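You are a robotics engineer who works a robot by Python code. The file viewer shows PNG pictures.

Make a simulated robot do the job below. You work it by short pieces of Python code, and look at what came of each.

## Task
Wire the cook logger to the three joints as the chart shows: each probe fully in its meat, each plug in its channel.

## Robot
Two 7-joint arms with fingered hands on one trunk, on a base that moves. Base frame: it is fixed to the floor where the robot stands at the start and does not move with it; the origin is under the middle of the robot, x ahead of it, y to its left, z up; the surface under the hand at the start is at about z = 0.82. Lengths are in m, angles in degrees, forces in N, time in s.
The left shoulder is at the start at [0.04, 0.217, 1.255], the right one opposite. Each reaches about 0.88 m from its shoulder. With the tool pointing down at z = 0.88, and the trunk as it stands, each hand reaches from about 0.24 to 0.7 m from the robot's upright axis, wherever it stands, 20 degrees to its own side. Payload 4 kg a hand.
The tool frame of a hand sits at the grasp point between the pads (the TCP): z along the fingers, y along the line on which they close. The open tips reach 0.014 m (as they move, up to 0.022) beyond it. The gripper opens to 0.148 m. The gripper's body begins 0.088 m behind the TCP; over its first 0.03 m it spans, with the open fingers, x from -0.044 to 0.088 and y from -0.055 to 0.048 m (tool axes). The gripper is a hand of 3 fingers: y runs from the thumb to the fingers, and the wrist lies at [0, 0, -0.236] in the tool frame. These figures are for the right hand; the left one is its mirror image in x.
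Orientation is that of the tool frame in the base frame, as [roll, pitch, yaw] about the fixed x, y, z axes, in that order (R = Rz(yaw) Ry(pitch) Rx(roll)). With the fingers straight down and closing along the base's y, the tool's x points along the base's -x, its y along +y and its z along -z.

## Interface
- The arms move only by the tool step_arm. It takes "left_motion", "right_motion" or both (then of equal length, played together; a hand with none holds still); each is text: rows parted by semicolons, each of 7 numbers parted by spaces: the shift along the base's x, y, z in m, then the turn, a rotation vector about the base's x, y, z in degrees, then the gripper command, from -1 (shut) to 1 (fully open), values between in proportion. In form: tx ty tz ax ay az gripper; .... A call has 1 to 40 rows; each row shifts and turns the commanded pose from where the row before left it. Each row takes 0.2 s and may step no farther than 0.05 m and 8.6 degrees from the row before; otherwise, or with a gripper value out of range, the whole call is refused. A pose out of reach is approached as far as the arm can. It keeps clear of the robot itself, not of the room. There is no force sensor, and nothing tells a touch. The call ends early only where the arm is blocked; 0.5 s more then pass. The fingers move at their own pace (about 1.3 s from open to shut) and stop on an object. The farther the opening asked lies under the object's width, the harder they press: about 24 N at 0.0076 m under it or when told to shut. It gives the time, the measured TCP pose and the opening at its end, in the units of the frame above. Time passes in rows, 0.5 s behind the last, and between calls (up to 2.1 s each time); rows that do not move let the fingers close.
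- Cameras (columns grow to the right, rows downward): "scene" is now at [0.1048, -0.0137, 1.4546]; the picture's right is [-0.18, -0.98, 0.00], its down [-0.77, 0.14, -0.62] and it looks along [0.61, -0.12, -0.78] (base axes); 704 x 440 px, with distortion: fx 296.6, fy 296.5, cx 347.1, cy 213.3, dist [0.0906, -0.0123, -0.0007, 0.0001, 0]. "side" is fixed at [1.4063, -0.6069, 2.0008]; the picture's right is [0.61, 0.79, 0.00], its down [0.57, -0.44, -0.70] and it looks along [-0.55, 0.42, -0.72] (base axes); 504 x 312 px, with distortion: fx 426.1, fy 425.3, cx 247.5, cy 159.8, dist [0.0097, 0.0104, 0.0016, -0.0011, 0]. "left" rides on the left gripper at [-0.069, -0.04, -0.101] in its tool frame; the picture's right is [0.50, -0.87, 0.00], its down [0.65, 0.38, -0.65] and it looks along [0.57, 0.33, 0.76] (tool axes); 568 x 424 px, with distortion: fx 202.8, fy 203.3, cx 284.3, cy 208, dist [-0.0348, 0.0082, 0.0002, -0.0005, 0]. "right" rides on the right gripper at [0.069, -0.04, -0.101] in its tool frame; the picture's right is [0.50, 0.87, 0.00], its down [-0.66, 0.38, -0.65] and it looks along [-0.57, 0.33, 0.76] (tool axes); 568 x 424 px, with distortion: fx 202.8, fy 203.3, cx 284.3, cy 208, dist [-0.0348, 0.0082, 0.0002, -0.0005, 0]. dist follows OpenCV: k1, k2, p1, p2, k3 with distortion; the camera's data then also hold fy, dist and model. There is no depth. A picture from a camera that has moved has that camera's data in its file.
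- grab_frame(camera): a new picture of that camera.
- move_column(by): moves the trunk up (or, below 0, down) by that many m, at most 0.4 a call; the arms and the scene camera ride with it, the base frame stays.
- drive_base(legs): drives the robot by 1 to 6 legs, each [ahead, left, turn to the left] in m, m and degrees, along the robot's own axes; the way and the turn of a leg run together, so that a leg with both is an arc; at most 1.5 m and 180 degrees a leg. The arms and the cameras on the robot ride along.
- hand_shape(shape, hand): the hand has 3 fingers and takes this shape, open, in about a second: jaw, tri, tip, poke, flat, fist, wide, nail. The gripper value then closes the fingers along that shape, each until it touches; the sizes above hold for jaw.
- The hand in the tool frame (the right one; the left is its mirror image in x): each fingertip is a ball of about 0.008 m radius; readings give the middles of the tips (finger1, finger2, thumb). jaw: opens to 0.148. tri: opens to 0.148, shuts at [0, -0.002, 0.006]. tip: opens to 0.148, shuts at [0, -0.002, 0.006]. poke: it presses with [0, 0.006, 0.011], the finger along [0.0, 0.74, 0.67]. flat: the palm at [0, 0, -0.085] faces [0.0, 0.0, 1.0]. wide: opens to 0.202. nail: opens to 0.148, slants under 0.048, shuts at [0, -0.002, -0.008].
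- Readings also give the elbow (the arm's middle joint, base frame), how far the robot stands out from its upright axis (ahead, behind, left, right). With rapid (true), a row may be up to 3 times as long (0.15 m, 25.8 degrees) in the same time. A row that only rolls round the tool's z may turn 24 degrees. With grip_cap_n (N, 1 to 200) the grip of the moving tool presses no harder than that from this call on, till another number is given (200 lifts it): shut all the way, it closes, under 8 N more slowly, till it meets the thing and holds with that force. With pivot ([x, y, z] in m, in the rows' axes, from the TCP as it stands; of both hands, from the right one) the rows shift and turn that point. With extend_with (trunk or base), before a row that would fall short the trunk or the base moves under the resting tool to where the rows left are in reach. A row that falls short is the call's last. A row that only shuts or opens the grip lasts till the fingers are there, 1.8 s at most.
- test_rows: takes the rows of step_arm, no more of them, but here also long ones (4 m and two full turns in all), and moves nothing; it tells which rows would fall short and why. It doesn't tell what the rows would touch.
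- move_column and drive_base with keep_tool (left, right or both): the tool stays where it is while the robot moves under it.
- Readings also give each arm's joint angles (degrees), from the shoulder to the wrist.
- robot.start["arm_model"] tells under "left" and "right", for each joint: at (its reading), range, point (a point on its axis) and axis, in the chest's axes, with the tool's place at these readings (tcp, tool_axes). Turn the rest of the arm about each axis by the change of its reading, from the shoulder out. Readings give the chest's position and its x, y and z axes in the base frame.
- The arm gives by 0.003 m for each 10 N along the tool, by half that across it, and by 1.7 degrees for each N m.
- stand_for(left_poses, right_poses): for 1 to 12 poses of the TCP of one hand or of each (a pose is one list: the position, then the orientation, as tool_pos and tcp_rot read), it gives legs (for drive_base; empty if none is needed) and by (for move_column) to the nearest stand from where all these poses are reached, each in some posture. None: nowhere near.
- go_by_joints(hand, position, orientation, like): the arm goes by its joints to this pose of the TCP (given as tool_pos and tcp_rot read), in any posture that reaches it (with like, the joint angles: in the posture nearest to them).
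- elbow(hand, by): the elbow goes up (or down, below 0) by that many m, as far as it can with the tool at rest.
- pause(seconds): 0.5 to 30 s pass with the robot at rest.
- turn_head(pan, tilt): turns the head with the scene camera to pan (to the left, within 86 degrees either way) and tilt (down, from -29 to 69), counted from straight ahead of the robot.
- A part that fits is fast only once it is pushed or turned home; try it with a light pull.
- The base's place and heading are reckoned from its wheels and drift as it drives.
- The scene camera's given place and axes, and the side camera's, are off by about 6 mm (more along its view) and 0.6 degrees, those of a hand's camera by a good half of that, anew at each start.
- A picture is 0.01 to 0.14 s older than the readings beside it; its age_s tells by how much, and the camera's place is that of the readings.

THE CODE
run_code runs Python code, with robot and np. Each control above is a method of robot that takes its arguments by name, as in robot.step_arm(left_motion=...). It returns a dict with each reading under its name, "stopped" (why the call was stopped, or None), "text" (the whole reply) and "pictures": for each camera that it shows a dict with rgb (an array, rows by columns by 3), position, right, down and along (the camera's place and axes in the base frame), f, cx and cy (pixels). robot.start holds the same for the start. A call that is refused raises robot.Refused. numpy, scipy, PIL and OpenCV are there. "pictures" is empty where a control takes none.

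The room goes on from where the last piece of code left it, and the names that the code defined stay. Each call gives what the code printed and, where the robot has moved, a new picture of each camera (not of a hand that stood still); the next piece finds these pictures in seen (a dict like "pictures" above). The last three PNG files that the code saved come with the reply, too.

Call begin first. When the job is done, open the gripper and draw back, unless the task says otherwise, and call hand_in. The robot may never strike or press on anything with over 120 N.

Request:
begin()

```text
The code runs in /workdir/runs/start0.
clock: 0.0
left_tool_pos: [0.5363, 0.3288, 1.1754]
left_tcp_rot: [180.0, 0.0, -180.0]
left_width: 0.1477
left_shape: jaw
left_fingertips: [[-0.0706, 0.041, 0.0064], [0.0717, 0.041, 0.0061], [-0.0004, -0.0822, 0.0053]]
left_joint angles: [122.4, 44.8, -115.2, 82.3, -104.4, 111.9, -93.7]
left_elbow: [0.2854, 0.4575, 1.3942]
right_tool_pos: [0.3658, -0.1185, 1.1651]
right_tcp_rot: [-179.9, -0.1, 179.9]
right_width: 0.1477
right_shape: jaw
right_fingertips: [[0.0708, 0.0417, 0.006], [-0.0703, 0.0403, 0.0061], [0.0008, -0.0818, 0.0064]]
right_joint angles: [102.4, 32.4, -74.1, 123.6, -114.4, 128.2, 139.2]
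right_elbow: [0.3534, -0.385, 1.3312]
trunk travel left (down, up): [-0.425, 0.081]
robot x, y, heading: [0.0014, 0.0013, -0.3]
stands out: [0.631, 0.276, 0.533, 0.456]
chest position: [0.0053, 0.0005, 1.2545]
chest axes: [[1.0, 0.0, -0.0045], [0.0, 1.0, -0.0007], [0.0045, 0.0007, 1.0]]
head pan, tilt: [-10.6, 51.1]
at 0 s; pictures: scene, right, left, side
```

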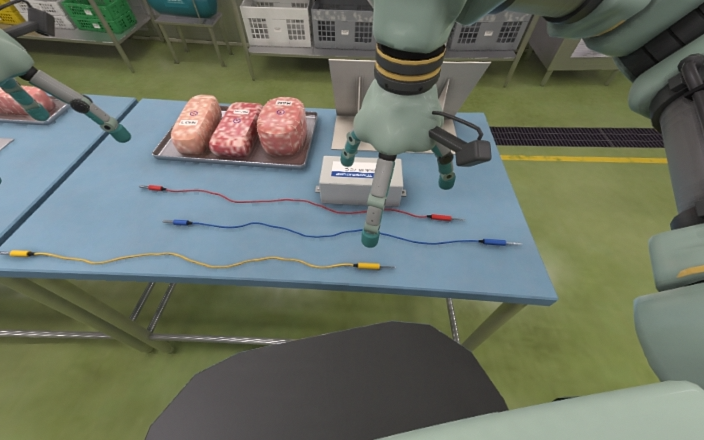

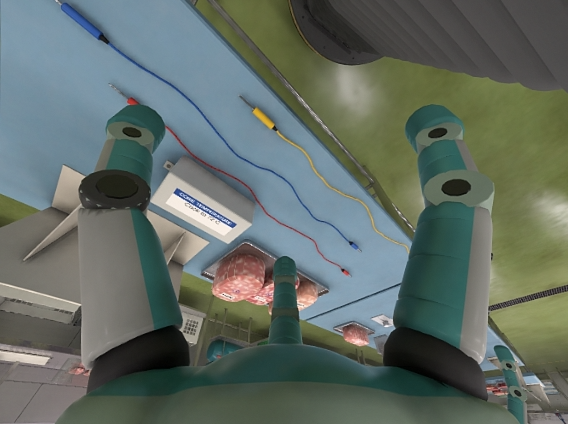

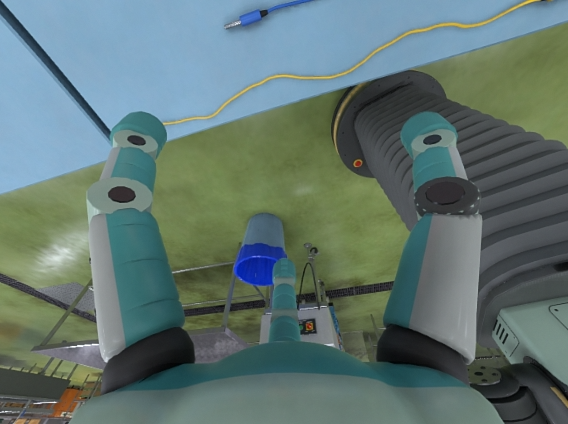

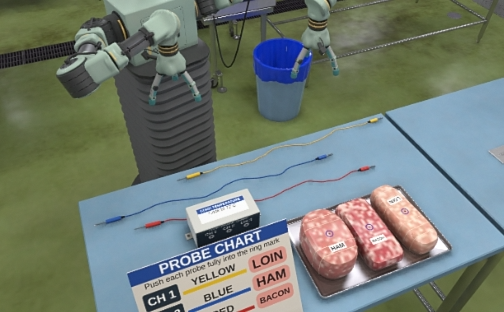

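```python
import cv2, json
from PIL import Image
print(robot.start.keys())
print(robot.start['arm_model'])
P=robot.start['pictures']
for k,v in P.items():
    print(k,{a:(b if a!='rgb' else b.shape) for a,b in v.items()})
def up(pic,box=None,s=3,name='a.png'):
    im=pic['rgb'] if isinstance(pic,dict) else pic
    if box: im=im[box[1]:box[3],box[0]:box[2]]
    im=cv2.resize(np.ascontiguousarray(im),None,fx=s,fy=s,interpolation=cv2.INTER_CUBIC)
    Image.fromarray(im).save(name)
up(P['side'],(60,100,480,312),3.5,'a.png')
up(P['scene'],(0,50,570,310),2.6,'b.png')
```

```text
dict_keys(['stopped', 'text', 'clock', 'left_tool_pos', 'left_tcp_rot', 'left_width', 'left_shape', 'left_fingertips', 'left_joint angles', 'left_elbow', 'right_tool_pos', 'right_tcp_rot', 'right_width', 'right_shape', 'right_fingertips', 'right_joint angles', 'right_elbow', 'trunk travel left (down, up)', 'robot x, y, heading', 'stands out', 'chest position', 'chest axes', 'head pan, tilt', 'pictures', 'arm_model'])
{'left': {'at': [122.42, 44.85, -115.22, 82.33, -104.36, 111.95, -93.73], 'range': [[-66.0, 170.0], [-23.0, 147.0], [-147.0, 147.0], [2.0, 144.0], [-164.0, 164.0], [-164.0, 164.0], [-172.0, 172.0]], 'point': [[0.0344, 0.1456, 0.0011], [0.0344, 0.2157, 0.0011], [0.0997, 0.293, 0.0431], [0.2754, 0.4539, 0.1406], [0.3647, 0.4294, 0.1554], [0.5234, 0.3271, 0.1623], [0.5238, 0.3271, 0.1073]], 'axis': [[0.0, -1.0, -0.0007], [-0.5398, -0.0006, 0.8418], [-0.5968, -0.705, -0.3832], [0.2354, 0.3027, -0.9235], [-0.8399, 0.5415, -0.0366], [-0.0604, 0.8638, 0.5003], [-0.0082, -0.0007, 1.0]], 'slides': [False, False, False, False, False, False, False], 'tcp': [0.5253, 0.3272, -0.0734], 'tool_axes': [[-1.0, 0.0, -0.0082], [0.0, 1.0, 0.0007], [0.0082, 0.0007, -1.0]]}, 'right': {'at': [102.4, 32.41, -74.09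, 123.56, -114.4, 128.24, 139.22], 'range': [[-66.0, 170.0], [-23.0, 147.0], [-147.0, 147.0], [2.0, 144.0], [-164.0, 164.0], [-164.0, 164.0], [-172.0, 172.0]], 'point': [[0.0344, -0.1472, 0.0009], [0.0344, -0.2174, 0.0008], [0.1246, -0.2761, 0.0211], [0.3485, -0.3888, 0.0797], [0.3688, -0.3023, 0.1098], [0.3525, -0.1185, 0.1505], [0.3529, -0.1184, 0.0955]], 'axis': [[0.0, -1.0, -0.0007], [0.2192, 0.0007, -0.9757], [0.8237, -0.5361, 0.1847], [-0.3541, -0.232, 0.906], [-0.0863, 0.9727, 0.2154], [-0.6508, 0.568, -0.5038], [0.0074, 0.0021, -1.0]], 'slides': [False, False, False, False, False, False, False], 'tcp': [0.3543, -0.1181, -0.0851], 'tool_axes': [[-1.0, 0.0021, -0.0074], [0.0021, 1.0, 0.0021], [0.0074, 0.0021, -1.0]]}}
scene {'position': array([ 0.1048, -0.0137,  1.4546]), 'right': array([-0.184 , -0.9829,  0.0015]), 'down': array([-0.7677,  0.1427, -0.6247]), 'along': array([ 0.6138, -0.1161, -0.7809]), 'f': 296.6, 'cx': 347.1, 'cy': 213.3, 'fy': 296.5, 'dist': array([ 0.0906, -0.0123, -0.0007,  0.0001,  0.    ]), 'model': 'radial', 'age_s': 0.036, 'rgb': (440, 704, 3)}
right {'position': array([ 0.2957, -0.1557,  1.2651]), 'right': array([-0.4984,  0.867 ,  0.0026]), 'down': array([0.6578, 0.3761, 0.6525]), 'along': array([ 0.5648,  0.327 , -0.7577]), 'f': 202.8, 'cx': 284.3, 'cy': 208.0, 'fy': 203.3, 'dist': array([-0.0348,  0.0082,  0.0002, -0.0005,  0.    ]), 'model': 'radial', 'age_s': 0.028, 'rgb': (424, 568, 3)}
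left {'position': array([0.6047, 0.2889, 1.2751]), 'right': array([-0.5   , -0.866 ,  0.0022]), 'down': array([-0.6548,  0.3797,  0.6535]), 'along': array([-0.5669,  0.3253, -0.7569]), 'f': 202.8, 'cx': 284.3, 'cy': 208.0, 'fy': 203.3, 'dist': array([-0.0348,  0.0082,  0.0002, -0.0005,  0.    ]), 'model': 'radial', 'age_s': 0.038, 'rgb': (424, 568, 3)}
side {'position': array([ 1.4063, -0.6069,  2.0008]), 'right': array([0.6084, 0.7936, 0.    ]), 'down': array([ 0.5683, -0.4357, -0.6981]), 'along': array([-0.554 ,  0.4247, -0.716 ]), 'f': 426.1, 'cx': 247.5, 'cy': 159.8, 'fy': 425.3, 'dist': array([ 0.0097,  0.0104,  0.0016, -0.0011,  0.    ]), 'model': 'radial', 'age_s': 0.04, 'rgb': (312, 504, 3)}
at 0 s; pictures: a.png, b.png
```

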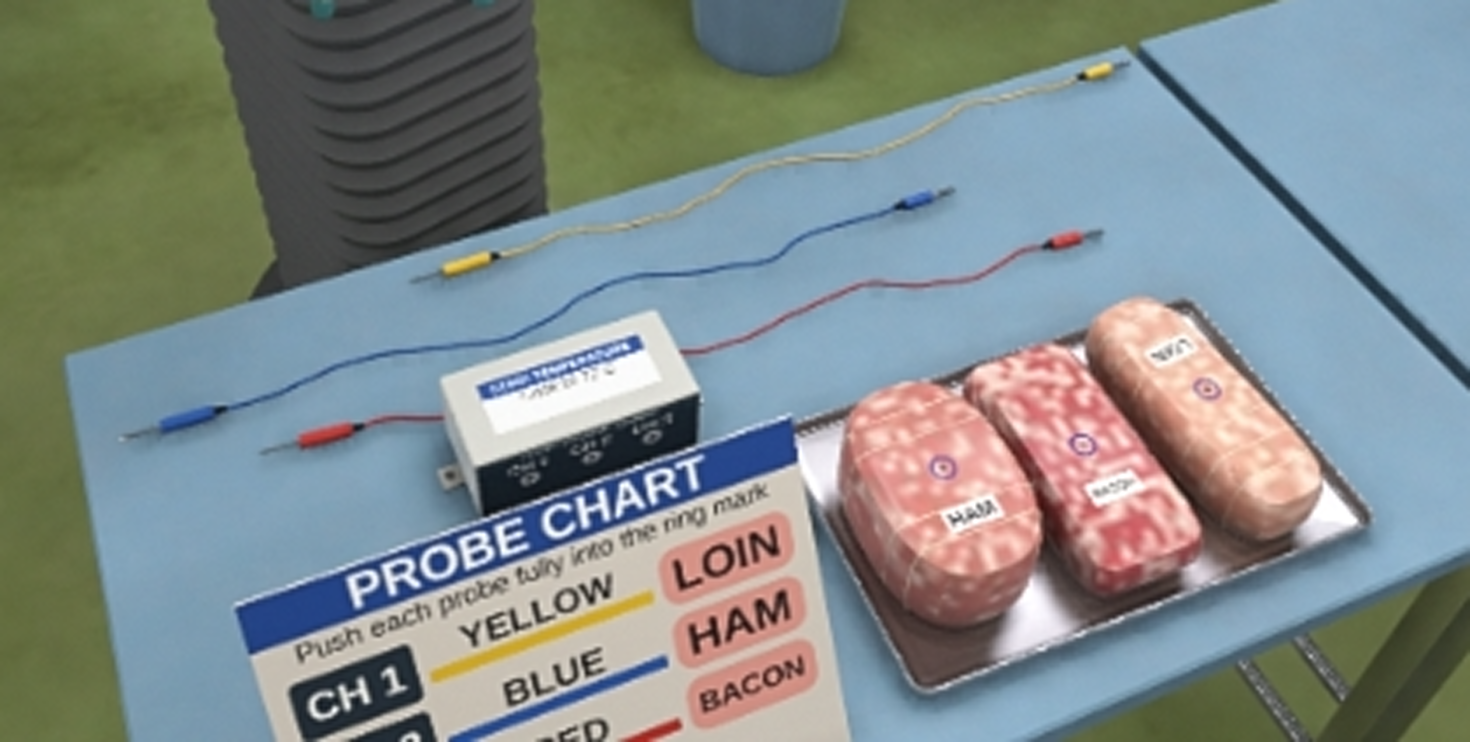

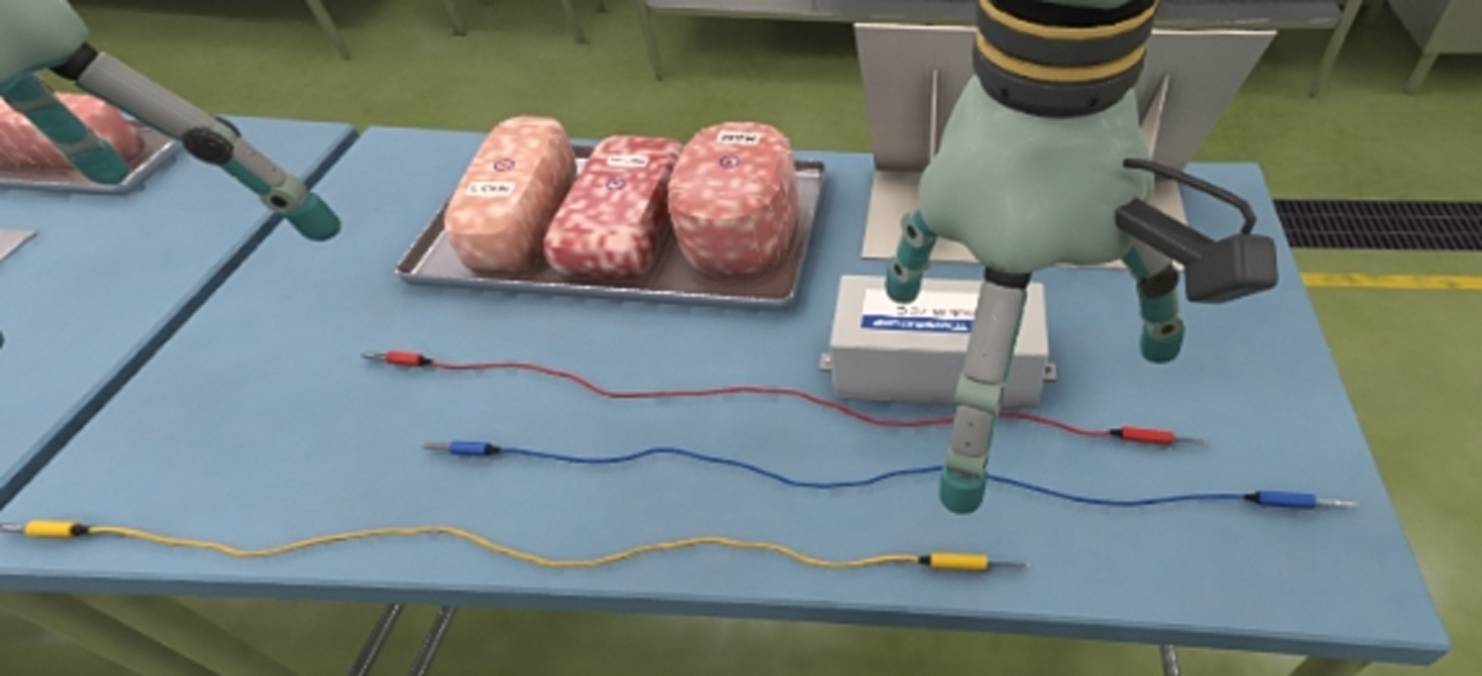

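```python
from scipy.spatial.transform import Rotation as Rot
np.set_printoptions(precision=4,suppress=True,linewidth=160)
def K(p): return np.array([[p['f'],0,p['cx']],[0,p.get('fy',p['f']),p['cy']],[0,0,1.]])
def Rc(p): return np.array([p['right'],p['down'],p['along']]).T
def ray(p,uv):
    n=cv2.undistortPointsIter(np.array(uv,float).reshape(1,1,2),K(p),np.array(p['dist']),None,None,(3,50,1e-9)).reshape(2)
    d=Rc(p)@np.array([n[0],n[1],1]); return np.array(p['position']),d/np.linalg.norm(d)
def onz(p,uv,z):
    o,d=ray(p,uv); return o+d*(z-o[2])/d[2]
def onplane(p,uv,p0,n):
    o,d=ray(p,uv); return o+d*((np.array(p0)-o)@n)/(d@n)
def proj(p,X):
    X=np.atleast_2d(np.array(X,float)); c=(X-p['position'])@Rc(p)
    uv,_=cv2.projectPoints(c,np.zeros(3),np.zeros(3),K(p),np.array(p['dist'])); return uv.reshape(-1,2).squeeze()
def tri(obs):
    A=np.zeros((3,3));b=np.zeros(3);rs=[]
    for p,uv in obs:
        o,d=ray(p,uv);M=np.eye(3)-np.outer(d,d);A+=M;b+=M@o;rs.append((o,M))
    X=np.linalg.solve(A,b); return X,np.array([np.linalg.norm(M@(X-o)) for o,M in rs])
S0=P['scene'];D0=P['side']
def s(u,v): return (u/2.6,50+v/2.6)
def d(u,v): return (60+u/3.5,100+v/3.5)
for n,a,b in [('ham',s(729,162),d(943,467)),('bacon',s(616,184),d(1082,444)),('loin',s(504,165),d(1207,389)),
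 ('red plug',s(404,358),d(1066,240)),('blue plug',s(470,449),d(915,200)),('yel plug',s(50,529),d(1098,71)),
 ('red probe',s(1147,436),d(326,435)),('blue probe',s(1285,499),d(188,418)),('yel probe',s(958,562),d(467,264)),
 ('log top NL',s(831,346),d(655,311)),('log top FL',s(842,277),d(699,392)),('log top FR',s(1044,283),d(477,467)),('log top NR',s(1047,354),d(441,379)),
 ('chart TL',s(856,24),d(793,414)),('chart TR',s(1275,32),d(236,604)),('table NR',s(1447,650),d(66,357))]:
    print(n,*tri([(S0,a),(D0,b)]))
for n,a in [('chart base NL',s(863,258)),('chart base FL',s(875,172)),('table FR',s(1256,165)),('table FL',s(370,128)),('tray NL',s(398,270)),('tray NR',s(790,300))]:
    print(n,onz(S0,a,0.82))
```

```text
ham [0.9669 0.04   0.9162] [0.0032 0.0032]
bacon [1.0091 0.1846 0.8734] [0.0032 0.0032]
loin [1.0439 0.3127 0.8896] [0.0033 0.0033]
red plug [0.7993 0.4151 0.8178] [0.0036 0.0036]
blue plug [0.6557 0.3283 0.8179] [0.0034 0.0034]
yel plug [0.6306 0.6642 0.8149] [0.0032 0.0032]
red probe [ 0.5411 -0.3476  0.8241] [0.004 0.004]
blue probe [ 0.4439 -0.4434  0.8271] [0.0038 0.0038]
yel probe [ 0.4355 -0.1229  0.8236] [0.0054 0.0054]
log top NL [ 0.6595 -0.0408  0.8957] [0.0043 0.0043]
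log top FL [ 0.7618 -0.0669  0.895 ] [0.0034 0.0034]
log top FR [ 0.7076 -0.2769  0.8988] [0.0053 0.0053]
log top NR [ 0.6052 -0.2497  0.899 ] [0.0044 0.0044]
chart TL [ 0.9292 -0.1155  1.0797] [0.0047 0.0047]
chart TR [ 0.818  -0.5192  1.0804] [0.0013 0.0013]
table NR [ 0.2895 -0.5054  0.816 ] [0.0032 0.0032]
chart base NL [ 0.8784 -0.1086  0.82  ]
chart base FL [ 1.0587 -0.1538  0.82  ]
table FR [ 0.9683 -0.6769  0.82  ]
table FL [1.2719 0.5365 0.82  ]
tray NL [0.9474 0.4434 0.82  ]
tray NR [ 0.8171 -0.0103  0.82  ]
at 0 s; pictures: none, as the robot has not moved
```

```python
ims=[]
for pan,tilt in [(-70,45),(60,45),(-15,69),(-10,20)]:
    r=robot.turn_head(pan=pan,tilt=tilt)
    ims.append(r['pictures']['scene']['rgb'] if 'scene' in r['pictures'] else robot.grab_frame(camera='scene')['pictures']['scene']['rgb'])
print(r['text'])
Image.fromarray(np.vstack([np.hstack(ims[:2]),np.hstack(ims[2:])])).save('a.png')
up(P['side'],(120,220,320,312),7,'b.png')
up(P['side'],(170,180,290,260),10,'c.png')
r=robot.turn_head(pan=-10,tilt=50)
```

```text
clock: 7.6
left_tool_pos: [0.5364, 0.3286, 1.1753]
left_tcp_rot: [-179.9, -0.1, -180.0]
left_width: 0.1477
left_shape: jaw
left_fingertips: [[-0.0706, 0.041, 0.0064], [0.0717, 0.041, 0.0061], [-0.0004, -0.0822, 0.0053]]
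left_joint angles: [122.4, 44.8, -115.2, 82.3, -104.3, 112.0, -93.8]
left_elbow: [0.2854, 0.4575, 1.3942]
right_tool_pos: [0.366, -0.1186, 1.1651]
right_tcp_rot: [-179.9, -0.2, 179.9]
right_width: 0.1477
right_shape: jaw
right_fingertips: [[0.0708, 0.0417, 0.006], [-0.0703, 0.0403, 0.0061], [0.0008, -0.0818, 0.0064]]
right_joint angles: [102.4, 32.4, -74.2, 123.5, -114.4, 128.3, 139.1]
right_elbow: [0.3534, -0.385, 1.3312]
trunk travel left (down, up): [-0.425, 0.081]
robot x, y, heading: [0.0014, 0.0013, -0.3]
stands out: [0.631, 0.276, 0.533, 0.456]
chest position: [0.0054, 0.0005, 1.2545]
chest axes: [[1.0, 0.0, -0.0045], [0.0, 1.0, -0.0007], [0.0045, 0.0007, 1.0]]
head pan, tilt: [-10.1, 20.1]
at 9 s; pictures: scene, side, a.png, b.png, c.png
```

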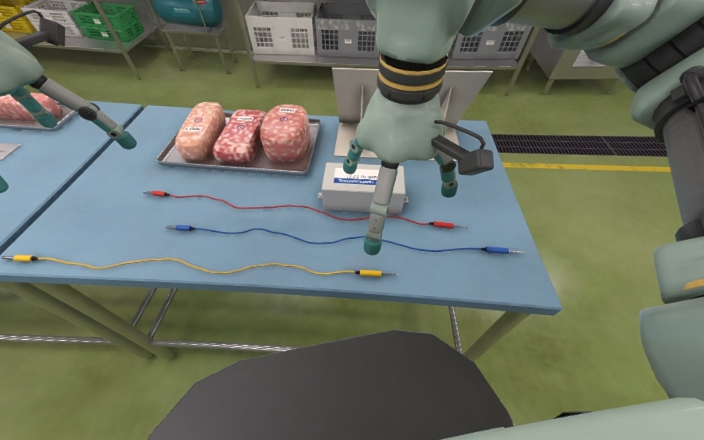

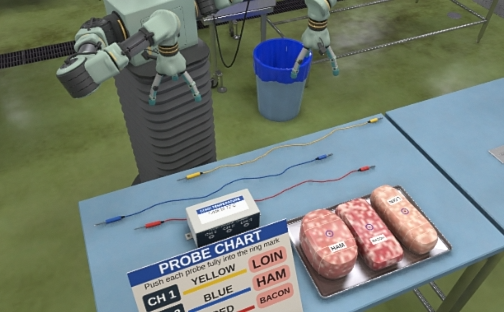

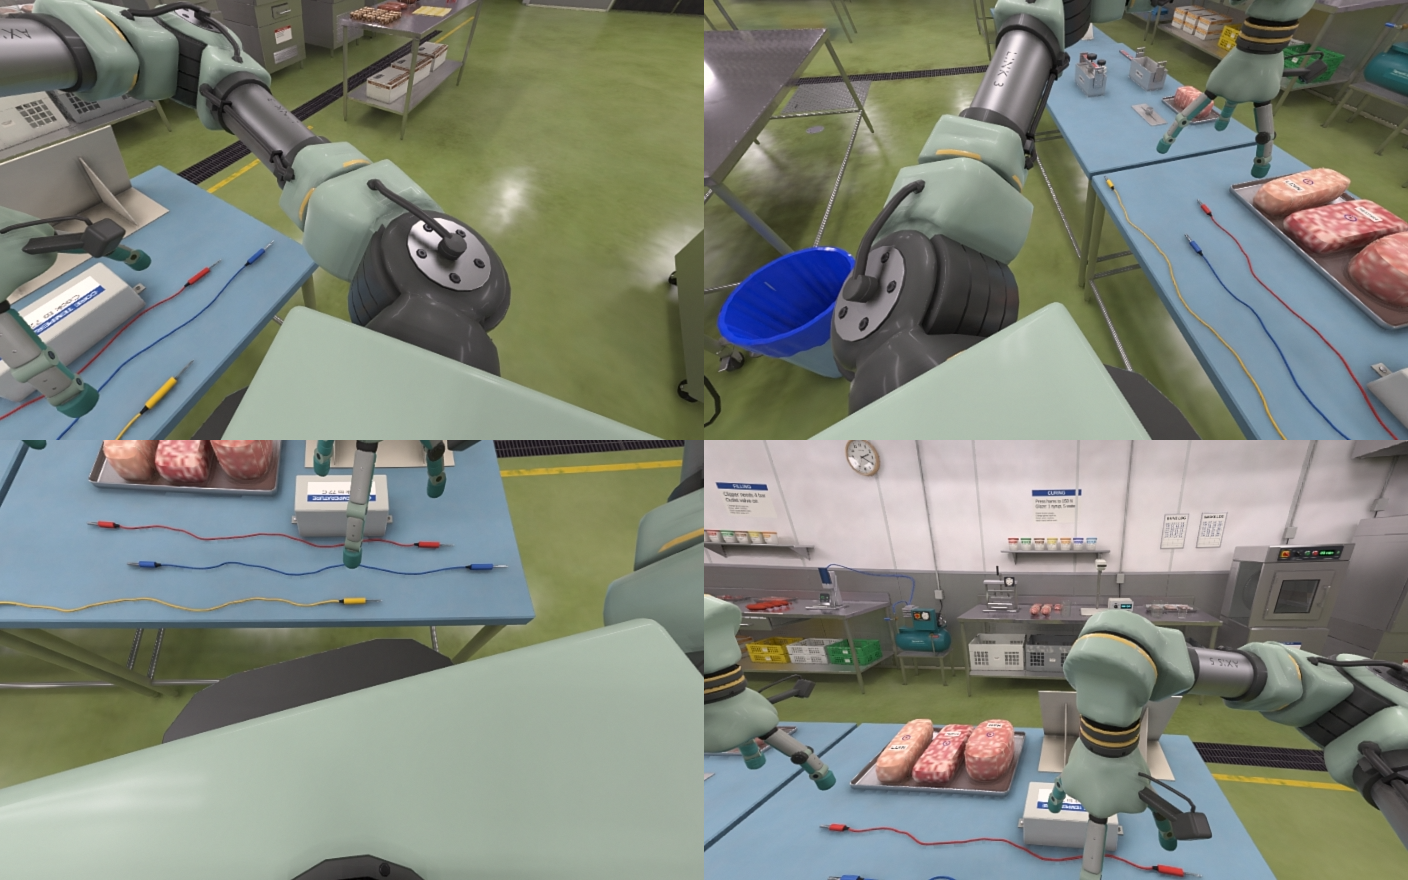

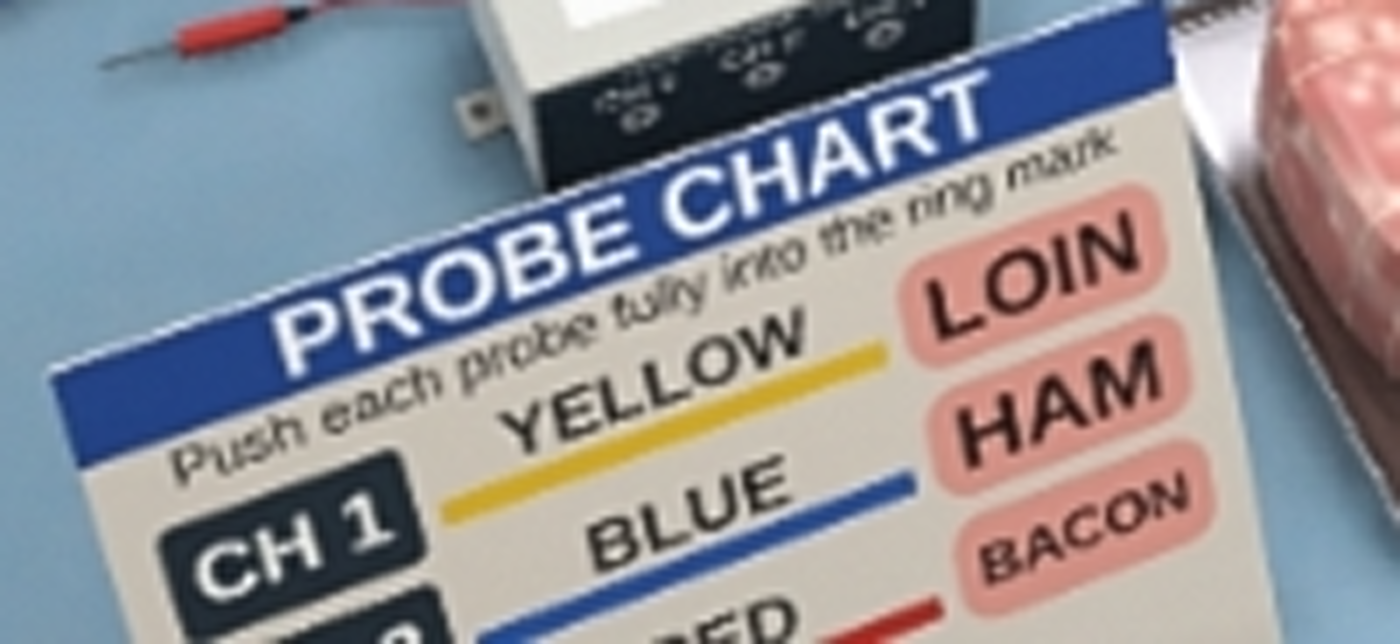

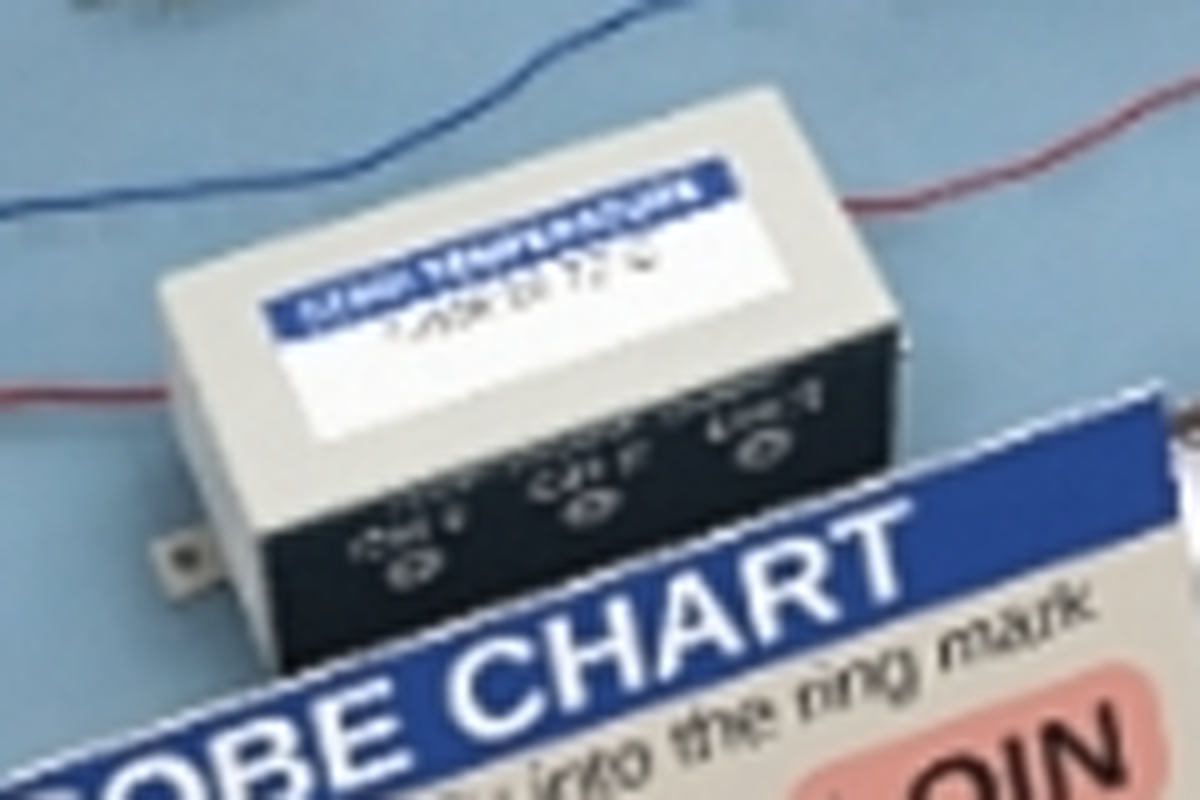

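```python
up(P['side'],(40,0,340,200),4.5,'a.png')
up(P['left'],(280,40,568,424),3,'b.png')
for z in [0.1,0.15,0.2,0.25]:
    a=onz(S0,(100,338),z);b=onz(S0,(280,342),z);print(z,a,b,a[:2]@[0.968,-0.25],b[:2]@[0.968,-0.25])
for z in [0.8,0.9,1.0,1.1]:
    print(z,[onz(S0,uv,z)[:2] for uv in [(200,375),(245,352),(390,322),(430,325),(470,352),(508,408)]])
```

```text
0.1 [0.7016 0.9224 0.1   ] [0.5286 0.1969 0.1   ] 0.4485903826800952 0.4625116531208229
0.15 [0.6796 0.8878 0.15  ] [0.513  0.1891 0.15  ] 0.43590328011549706 0.4493106988494209
0.2 [0.6576 0.8533 0.2   ] [0.4974 0.1813 0.2   ] 0.4232161775508989 0.4361097445780189
0.25 [0.6356 0.8187 0.25  ] [0.4817 0.1735 0.25  ] 0.41052907498630054 0.4229087903066169
0.8 [array([0.2814, 0.2382]), array([0.3048, 0.1572]), array([ 0.3061, -0.1468]), array([ 0.2854, -0.2292]), array([ 0.2226, -0.2883]), array([ 0.1272, -0.3121])]
0.9 [array([0.2544, 0.1997]), array([0.2742, 0.1311]), array([ 0.2753, -0.1265]), array([ 0.2578, -0.1963]), array([ 0.2046, -0.2464]), array([ 0.1238, -0.2665])]
1.0 [array([0.2274, 0.1612]), array([0.2437, 0.105 ]), array([ 0.2446, -0.1062]), array([ 0.2302, -0.1634]), array([ 0.1866, -0.2044]), array([ 0.1204, -0.2209])]
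1.1 [array([0.2005, 0.1228]), array([0.2131, 0.0789]), array([ 0.2138, -0.0858]), array([ 0.2026, -0.1304]), array([ 0.1686, -0.1625]), array([ 0.1169, -0.1753])]
at 9 s; pictures: a.png, b.png
```

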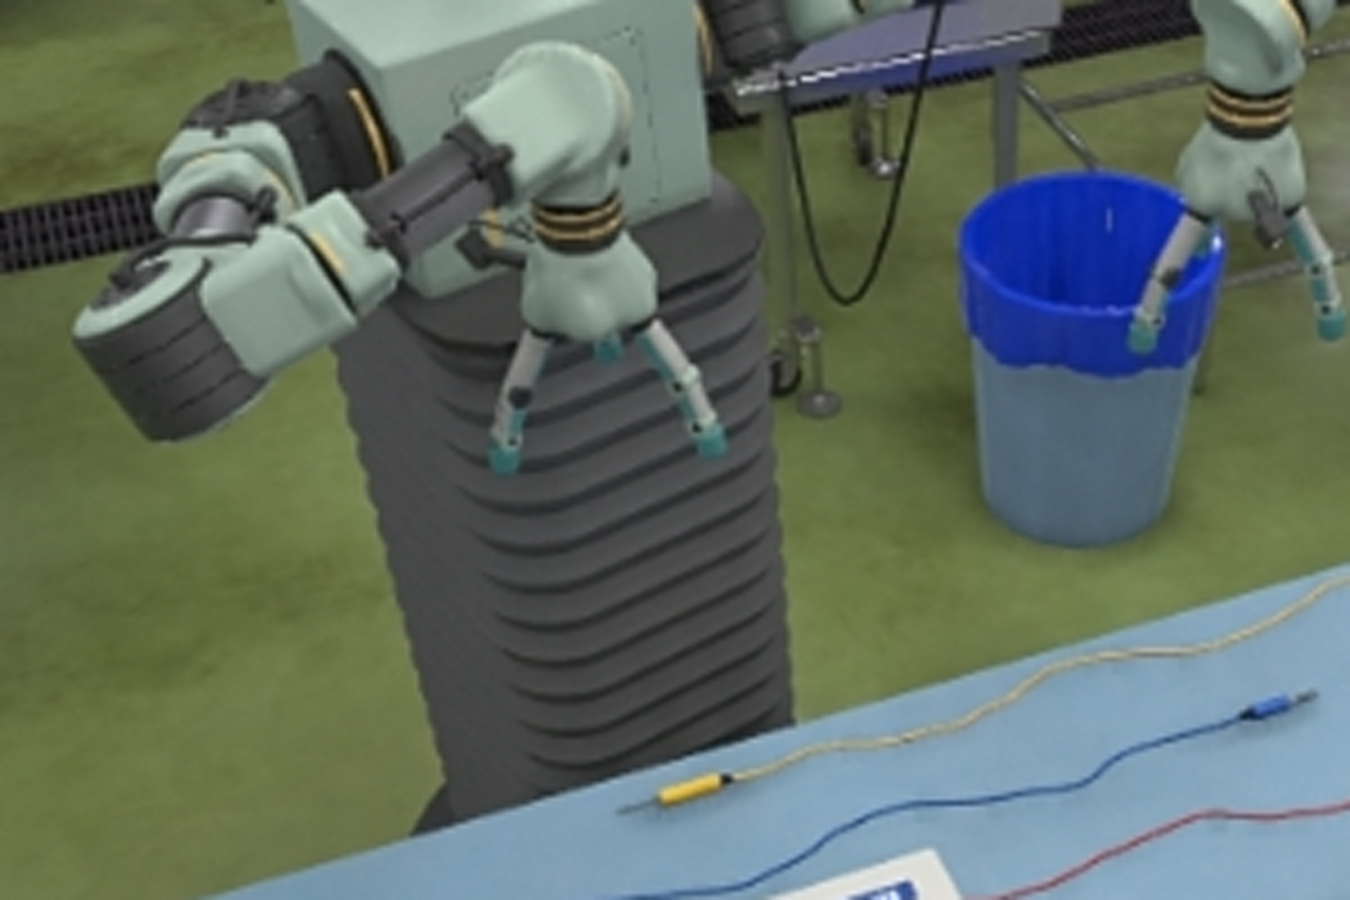

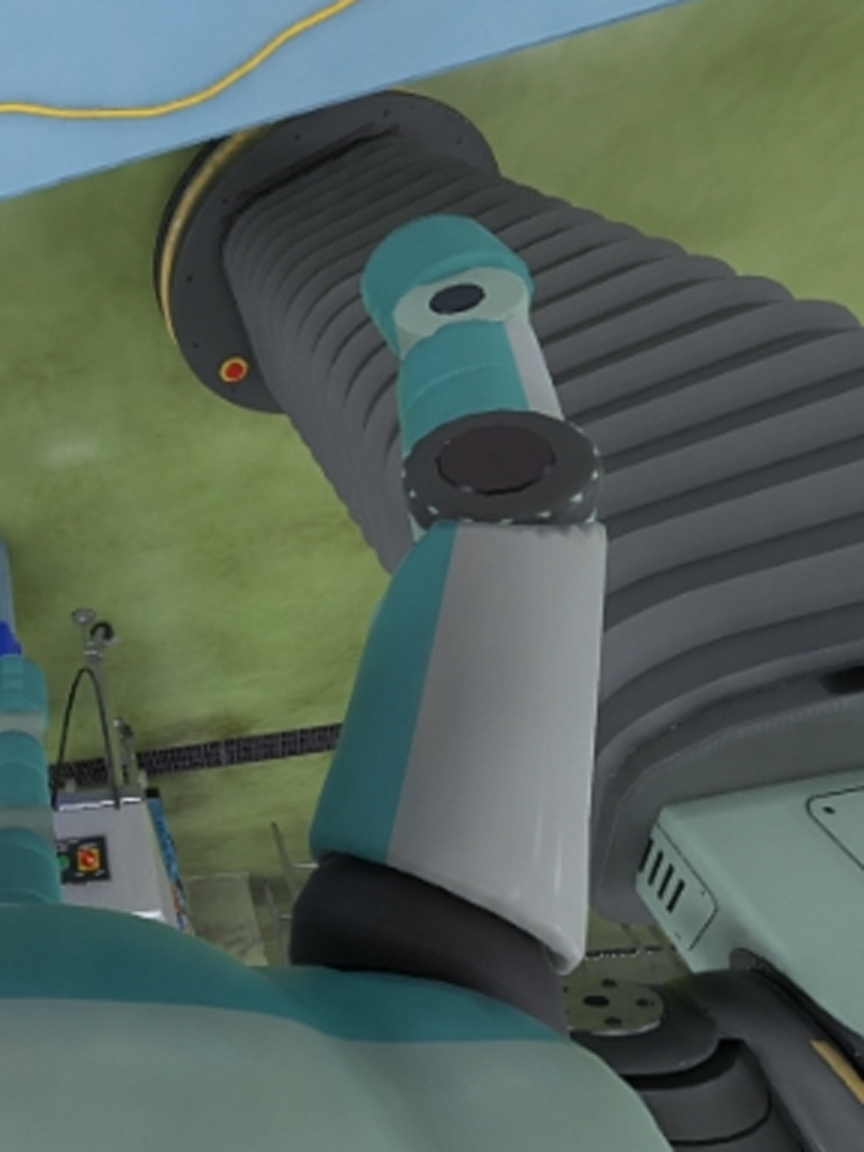

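```python
print('bin',onz(D0,(279,110),0.0), 'rim',onz(D0,(283,55),0.55))
def show(r,h):
    print(h,r[h+'_shape'],'w',r[h+'_width'],np.array(r[h+'_fingertips']).round(4).tolist())
for shp in ['jaw','tip','nail']:
    r=robot.hand_shape(shape=shp,hand='right');show(r,'right')
    for g in [-0.4,-0.7,-0.85,-1]:
        r=robot.step_arm(right_motion=f'0 0 0 0 0 0 {g}');print(g,end=' ');show(r,'right')
        if g==-0.85: up(r['pictures']['scene'],(320,60,520,260),4,f'{shp}.png')
print(r['text'])
```

```text
bin [-0.4095  1.0792  0.    ] rim [-0.31    0.9892  0.55  ]
right jaw w 0.1477 [[0.0708, 0.0417, 0.006], [-0.0703, 0.0403, 0.0061], [0.0008, -0.0818, 0.0064]]
-0.4 right jaw w 0.0438 [[0.0259, 0.0152, 0.0055], [-0.0261, 0.0145, 0.0056], [-0.0005, -0.0298, 0.0058]]
-0.7 right jaw w 0.0227 [[0.0169, 0.0092, 0.0064], [-0.0159, 0.0094, 0.0064], [-0.0001, -0.0192, 0.005]]
-0.85 right jaw w 0.0105 [[0.0101, 0.0066, 0.0057], [-0.0102, 0.0062, 0.0048], [-0.0001, -0.0129, 0.0069]]
Traceback (most recent call last):
  File "code5", line 9, in <module>
    if g==-0.85: up(r['pictures']['scene'],(320,60,520,260),4,f'{shp}.png')
                    ~~~~~~~~~~~~~^^^^^^^^^
KeyError: 'scene'
at 15 s; pictures: scene, right, side
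```

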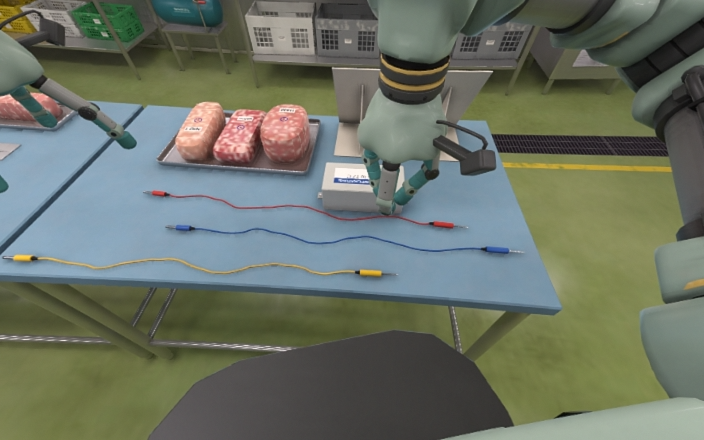

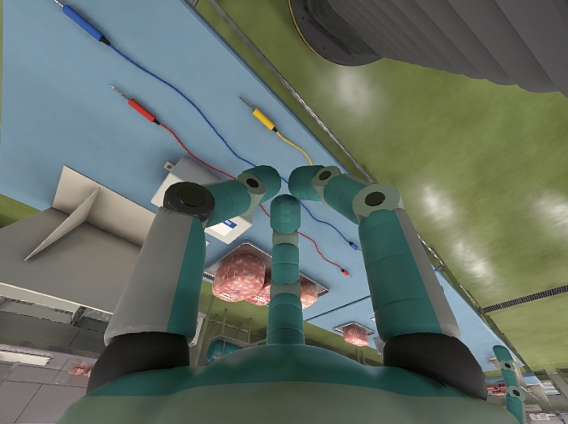

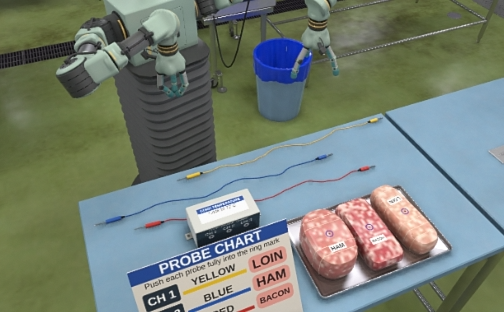

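```python
def grab(c): return robot.grab_frame(camera=c)['pictures'][c]
ims=[];ims2=[]
for shp in ['jaw','tri','tip','nail']:
    r=robot.hand_shape(shape=shp,hand='right');show(r,'right')
    for g in [-0.6,-0.75,-1]:
        r=robot.step_arm(right_motion=f'0 0 0 0 0 0 {g}');print(g,end=' ');show(r,'right')
        if g==-0.75:
            ims.append(cv2.resize(grab('scene')['rgb'][90:240,330:480],None,fx=2.5,fy=2.5,interpolation=cv2.INTER_CUBIC));ims2.append(grab('right')['rgb'])
Image.fromarray(np.hstack(ims)).save('a.png')
Image.fromarray(np.vstack([np.hstack(ims2[:2]),np.hstack(ims2[2:])])).save('b.png')
print(r['text'])
```

```text
right jaw w 0.1072 [[0.0542, 0.0315, 0.0076], [-0.0539, 0.0308, 0.0063], [0.0002, -0.0633, 0.0069]]
-0.6 right jaw w 0.0307 [[0.0186, 0.0116, 0.0056], [-0.0185, 0.0113, 0.0044], [0.0, -0.0223, 0.0057]]
-0.75 right jaw w 0.0172 [[0.014, 0.0083, 0.0059], [-0.0148, 0.0079, 0.0052], [0.0, -0.0161, 0.006]]
-1 right jaw w 0.0001 [[0.0049, 0.0039, 0.0057], [-0.0056, 0.0037, 0.0069], [-0.0003, -0.0049, 0.0059]]
right tri w 0.1387 [[0.0677, 0.0388, 0.007], [-0.0674, 0.0389, 0.0074], [-0.0007, -0.077, 0.0078]]
-0.6 right tri w 0.0287 [[0.0159, 0.0091, 0.0045], [-0.0162, 0.0091, 0.0038], [-0.0006, -0.0213, 0.0052]]
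-0.75 right tri w 0.0178 [[0.0157, 0.0087, 0.0065], [-0.0149, 0.0078, 0.0057], [0.0002, -0.017, 0.0056]]
-1 right tri w 0.0003 [[0.0057, 0.0031, 0.006], [-0.0052, 0.0031, 0.006], [0.0006, -0.0065, 0.0056]]
right tip w 0.1414 [[0.0687, 0.0393, 0.0086], [-0.0674, 0.0396, 0.0081], [-0.0001, -0.0782, 0.0068]]
-0.6 right tip w 0.0299 [[0.0199, 0.0113, 0.0049], [-0.019, 0.0107, 0.0062], [0.0, -0.0234, 0.0055]]
-0.75 right tip w 0.0173 [[0.0145, 0.008, 0.0056], [-0.0147, 0.0089, 0.0055], [0.0004, -0.0168, 0.0056]]
-1 right tip w 0.0 [[0.0055, 0.0031, 0.0061], [-0.0056, 0.0033, 0.0063], [0.0003, -0.0056, 0.0049]]
right nail w 0.1408 [[0.0647, 0.0374, 0.0091], [-0.0676, 0.0399, 0.0084], [-0.0003, -0.0786, 0.0069]]
-0.6 right nail w 0.0298 [[0.0186, 0.0113, -0.008], [-0.0195, 0.011, -0.0094], [0.0009, -0.0231, -0.0076]]
-0.75 right nail w 0.0179 [[0.0134, 0.0092, -0.0077], [-0.0151, 0.0082, -0.0082], [0.0005, -0.0168, -0.008]]
-1 right nail w 0.0 [[0.0065, 0.003, -0.0078], [-0.0046, 0.0033, -0.0078], [0.0002, -0.0061, -0.0098]]
clock: 39.9
left_tool_pos: [0.5364, 0.3286, 1.1753]
left_tcp_rot: [-179.9, -0.1, -180.0]
left_width: 0.1477
left_shape: jaw
left_fingertips: [[-0.0706, 0.041, 0.0064], [0.0717, 0.041, 0.0061], [-0.0004, -0.0822, 0.0053]]
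left_joint angles: [122.4, 44.8, -115.2, 82.3, -104.3, 112.0, -93.8]
left_elbow: [0.2854, 0.4575, 1.3942]
right_tool_pos: [0.3619, -0.1172, 1.1665]
right_tcp_rot: [-179.9, -0.1, 179.9]
right_width: 0.0
right_shape: nail
right_fingertips: [[0.0065, 0.003, -0.0078], [-0.0046, 0.0033, -0.0078], [0.0002, -0.0061, -0.0098]]
right_joint angles: [102.5, 32.5, -73.9, 123.8, -114.2, 128.4, 139.3]
right_elbow: [0.3565, -0.3867, 1.3346]
right joints allow a turn about the tool's z of: [50.0, -310.0]
trunk travel left (down, up): [-0.425, 0.081]
robot x, y, heading: [0.0014, 0.0013, -0.3]
stands out: [0.631, 0.276, 0.533, 0.457]
chest position: [0.0053, 0.0005, 1.2545]
chest axes: [[1.0, 0.0, -0.0045], [0.0, 1.0, -0.0007], [0.0045, 0.0007, 1.0]]
head pan, tilt: [-10.1, 50.0]
at 40 s; pictures: scene, right, side, a.png, b.png
```

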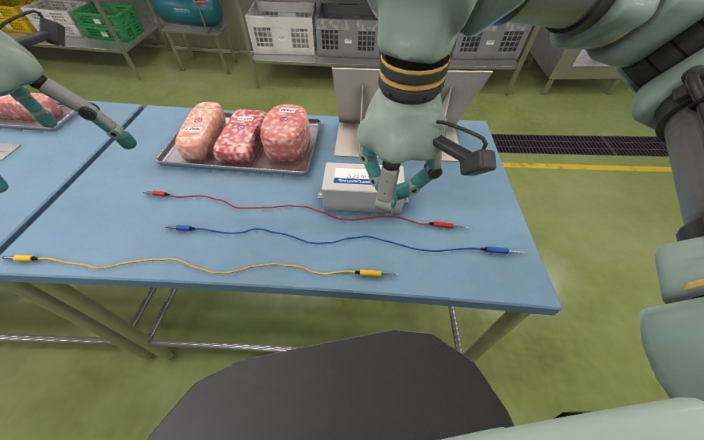

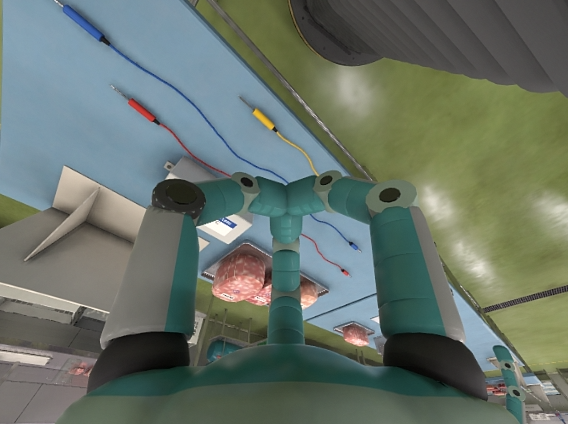

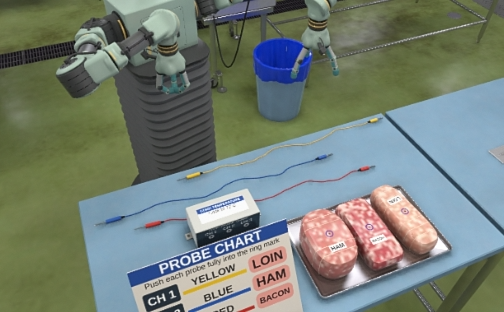

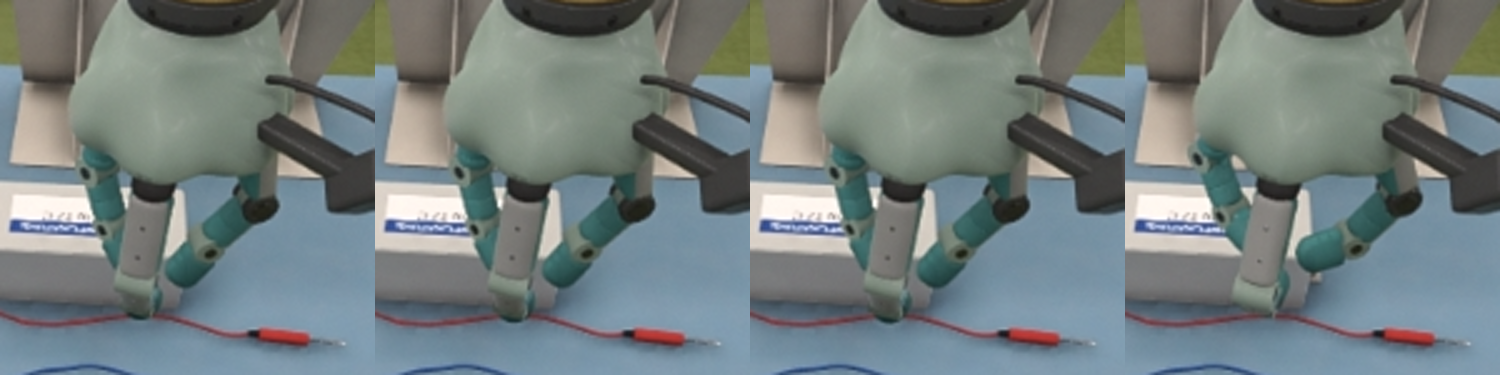

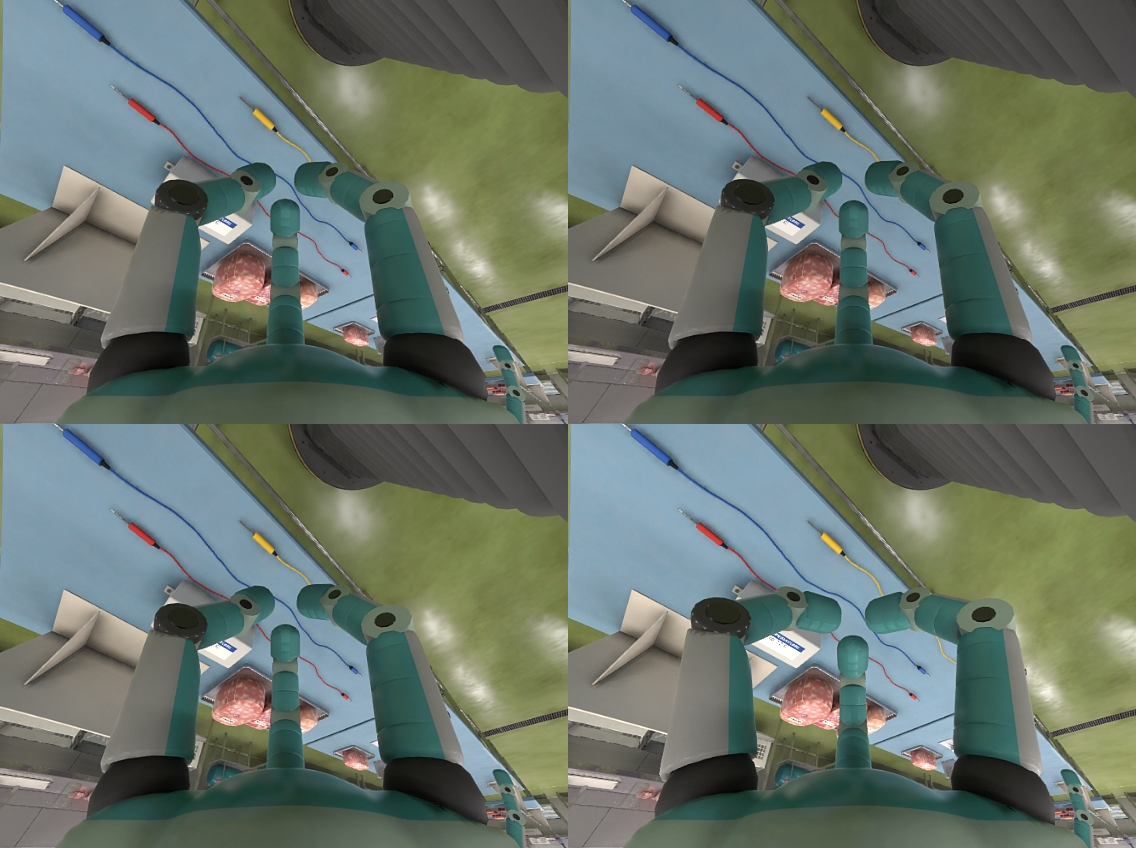

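```python
from scipy.optimize import least_squares
AM=robot.start['arm_model']
def fk(h,q,full=False):
    m=AM[h];R=np.eye(3);p=np.zeros(3);pts=[]
    for i in range(7):
        a=np.array(m['axis'][i]);a=a/np.linalg.norm(a);c=np.array(m['point'][i])
        pts.append(R@c+p)
        Ri=Rot.from_rotvec(a*np.radians(q[i]-m['at'][i])).as_matrix()
        p=R@(c-Ri@c)+p;R=R@Ri
    T=R@np.array(m['tcp'])+p;Rt=R@np.array(m['tool_axes']).T
    return (T,Rt,pts) if full else (T,Rt)
def Rz(a): return Rot.from_euler('z',a,degrees=True).as_matrix()
def Rv(ax,a): ax=np.array(ax,float);return Rot.from_rotvec(ax/np.linalg.norm(ax)*np.radians(a)).as_matrix()
def ik(h,p,R,base,q0=None,w=0.002):
    # base=(x,y,heading,chest z)
    Rb=Rz(base[2]);pc=Rb.T@(np.array(p)-[base[0],base[1],base[3]])-[0.004,0,0];Rcs=Rb.T@R
    rg=np.array(AM[h]['range']);q0=np.array(AM[h]['at'] if q0 is None else q0,float)
    def f(q,w):
        T,Rt=fk(h,q);return np.r_[(T-pc),0.2*Rot.from_matrix(Rt@Rcs.T).as_rotvec(),w*np.radians(q-q0)]
    s_=least_squares(f,np.clip(q0,rg[:,0]+4,rg[:,1]-4),bounds=(rg[:,0]+3,rg[:,1]-3),args=(w,),max_nfev=60)
    return s_.x,np.linalg.norm(s_.fun[:6])
ST=r
def upd(r):
    global ST
    ST=r
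    if r.get('stopped'): print('STOPPED',r['stopped'])
    return r
def pose(h,r=None):
    r=r or ST
    return np.array(r[h+'_tool_pos']),Rot.from_euler('xyz',r[h+'_tcp_rot'],degrees=True).as_matrix()
def eul(R): return Rot.from_matrix(R).as_euler('xyz',degrees=True).round(2).tolist()
def mk(x,z):
    z=np.array(z,float);z/=np.linalg.norm(z);x=np.array(x,float);x=x-z*(x@z);x/=np.linalg.norm(x);return np.array([x,np.cross(z,x),z]).T
TH=-14.5
N=Rz(TH)[:,0];T_=Rz(TH)[:,1];Z=np.array([0,0,1.])
def W(n,t,z): return N*n+T_*t+Z*z
def NT(p): p=np.array(p);return np.array([p@N,p@T_,p[2]])
def B(n,t,dh,z=1.2545): w=W(n,t,0);return (w[0],w[1],TH+dh,z)
print(fk('right',r['right_joint angles'])[0]+r['chest position'],r['right_tool_pos'])
# plug with the right hand
for name,h,xp,xi,bp,bi in [('R','right',-T_,N,(0.11,0.75,20),(0.11,0.2,25)),('L','left',T_,-N,(0.11,0.3,0),(0.11,-0.1,-25))]:
    for pl in [(0.444,0.8),(0.553,0.482),(0.67,0.602)]:
        q,e=ik(h,W(*pl,0.835),mk(xp,-Z),B(*bp,1.2));print(name,'pick',pl,q.round(0),round(e,4))
    for t in [-0.05,0.085]:
        for n in [0.78,0.82]:
            q,e=ik(h,W(n,t,0.865),mk(xi,-Z),B(*bi,1.2));print(name,'ins',t,n,q.round(0),round(e,4))
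# finger geometry from hand picture
pr=seen['right'];tp,tR=pose('right')
u=np.array([0.866,0.5,0]);nn=np.array([0.5,-0.866,0])
for nm,uv in [('knuckle',(182,194)),('dip',(245,181)),('tip',(256,178))]:
    X=onplane(pr,uv,tp+tR@(nn*(0.009 if nm!='tip' else 0)),tR@nn);x=tR.T@(X-tp);print(nm,x@u,x[2])
```

```text
[ 0.358  -0.1184  1.1704] [0.3619, -0.1172, 1.1665]
R pick (0.444, 0.8) [  79.   23. -106.  126. -139.   96.   97.] 0.0
R pick (0.553, 0.482) [  77.   80. -104.  124. -131.   83.   43.] 0.0001
R pick (0.67, 0.602) [  80.   55. -101.   99. -124.   86.   40.] 0.0001
R ins -0.05 0.78 [  85.   62. -102.   72. -113.   87.  -80.] 0.0002
R ins -0.05 0.82 [  83.   55.  -99.   57. -112.   90.  -90.] 0.0002
R ins 0.085 0.78 [  86.   48. -103.   73. -113.   88.  -66.] 0.0002
R ins 0.085 0.82 [  84.   42. -100.   57. -112.   90.  -77.] 0.0002
L pick (0.444, 0.8) [ 114.   83. -144.  111. -121.   73. -169.] 0.0107
L pick (0.553, 0.482) [  92.   36. -120.  109. -118.   74. -126.] 0.0
L pick (0.67, 0.602) [  90.   39. -117.   77. -104.   76. -165.] 0.0001
L ins -0.05 0.78 [  89.   39. -110.   68. -107.   84.  -62.] 0.0
L ins -0.05 0.82 [  87.   33. -110.   51. -103.   86.  -74.] 0.0
L ins 0.085 0.78 [  92.   55. -114.   74. -105.   81.  -71.] 0.0
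L ins 0.085 0.82 [  89.   49. -113.   58. -102.   84.  -82.] 0.0
knuckle -0.12630109801874317 0.08075448026753629
dip -0.0299951131034992 0.03249489206337591
tip -0.02795126048083467 0.04740333969070689
at 40 s; pictures: none, as the robot has not moved
```

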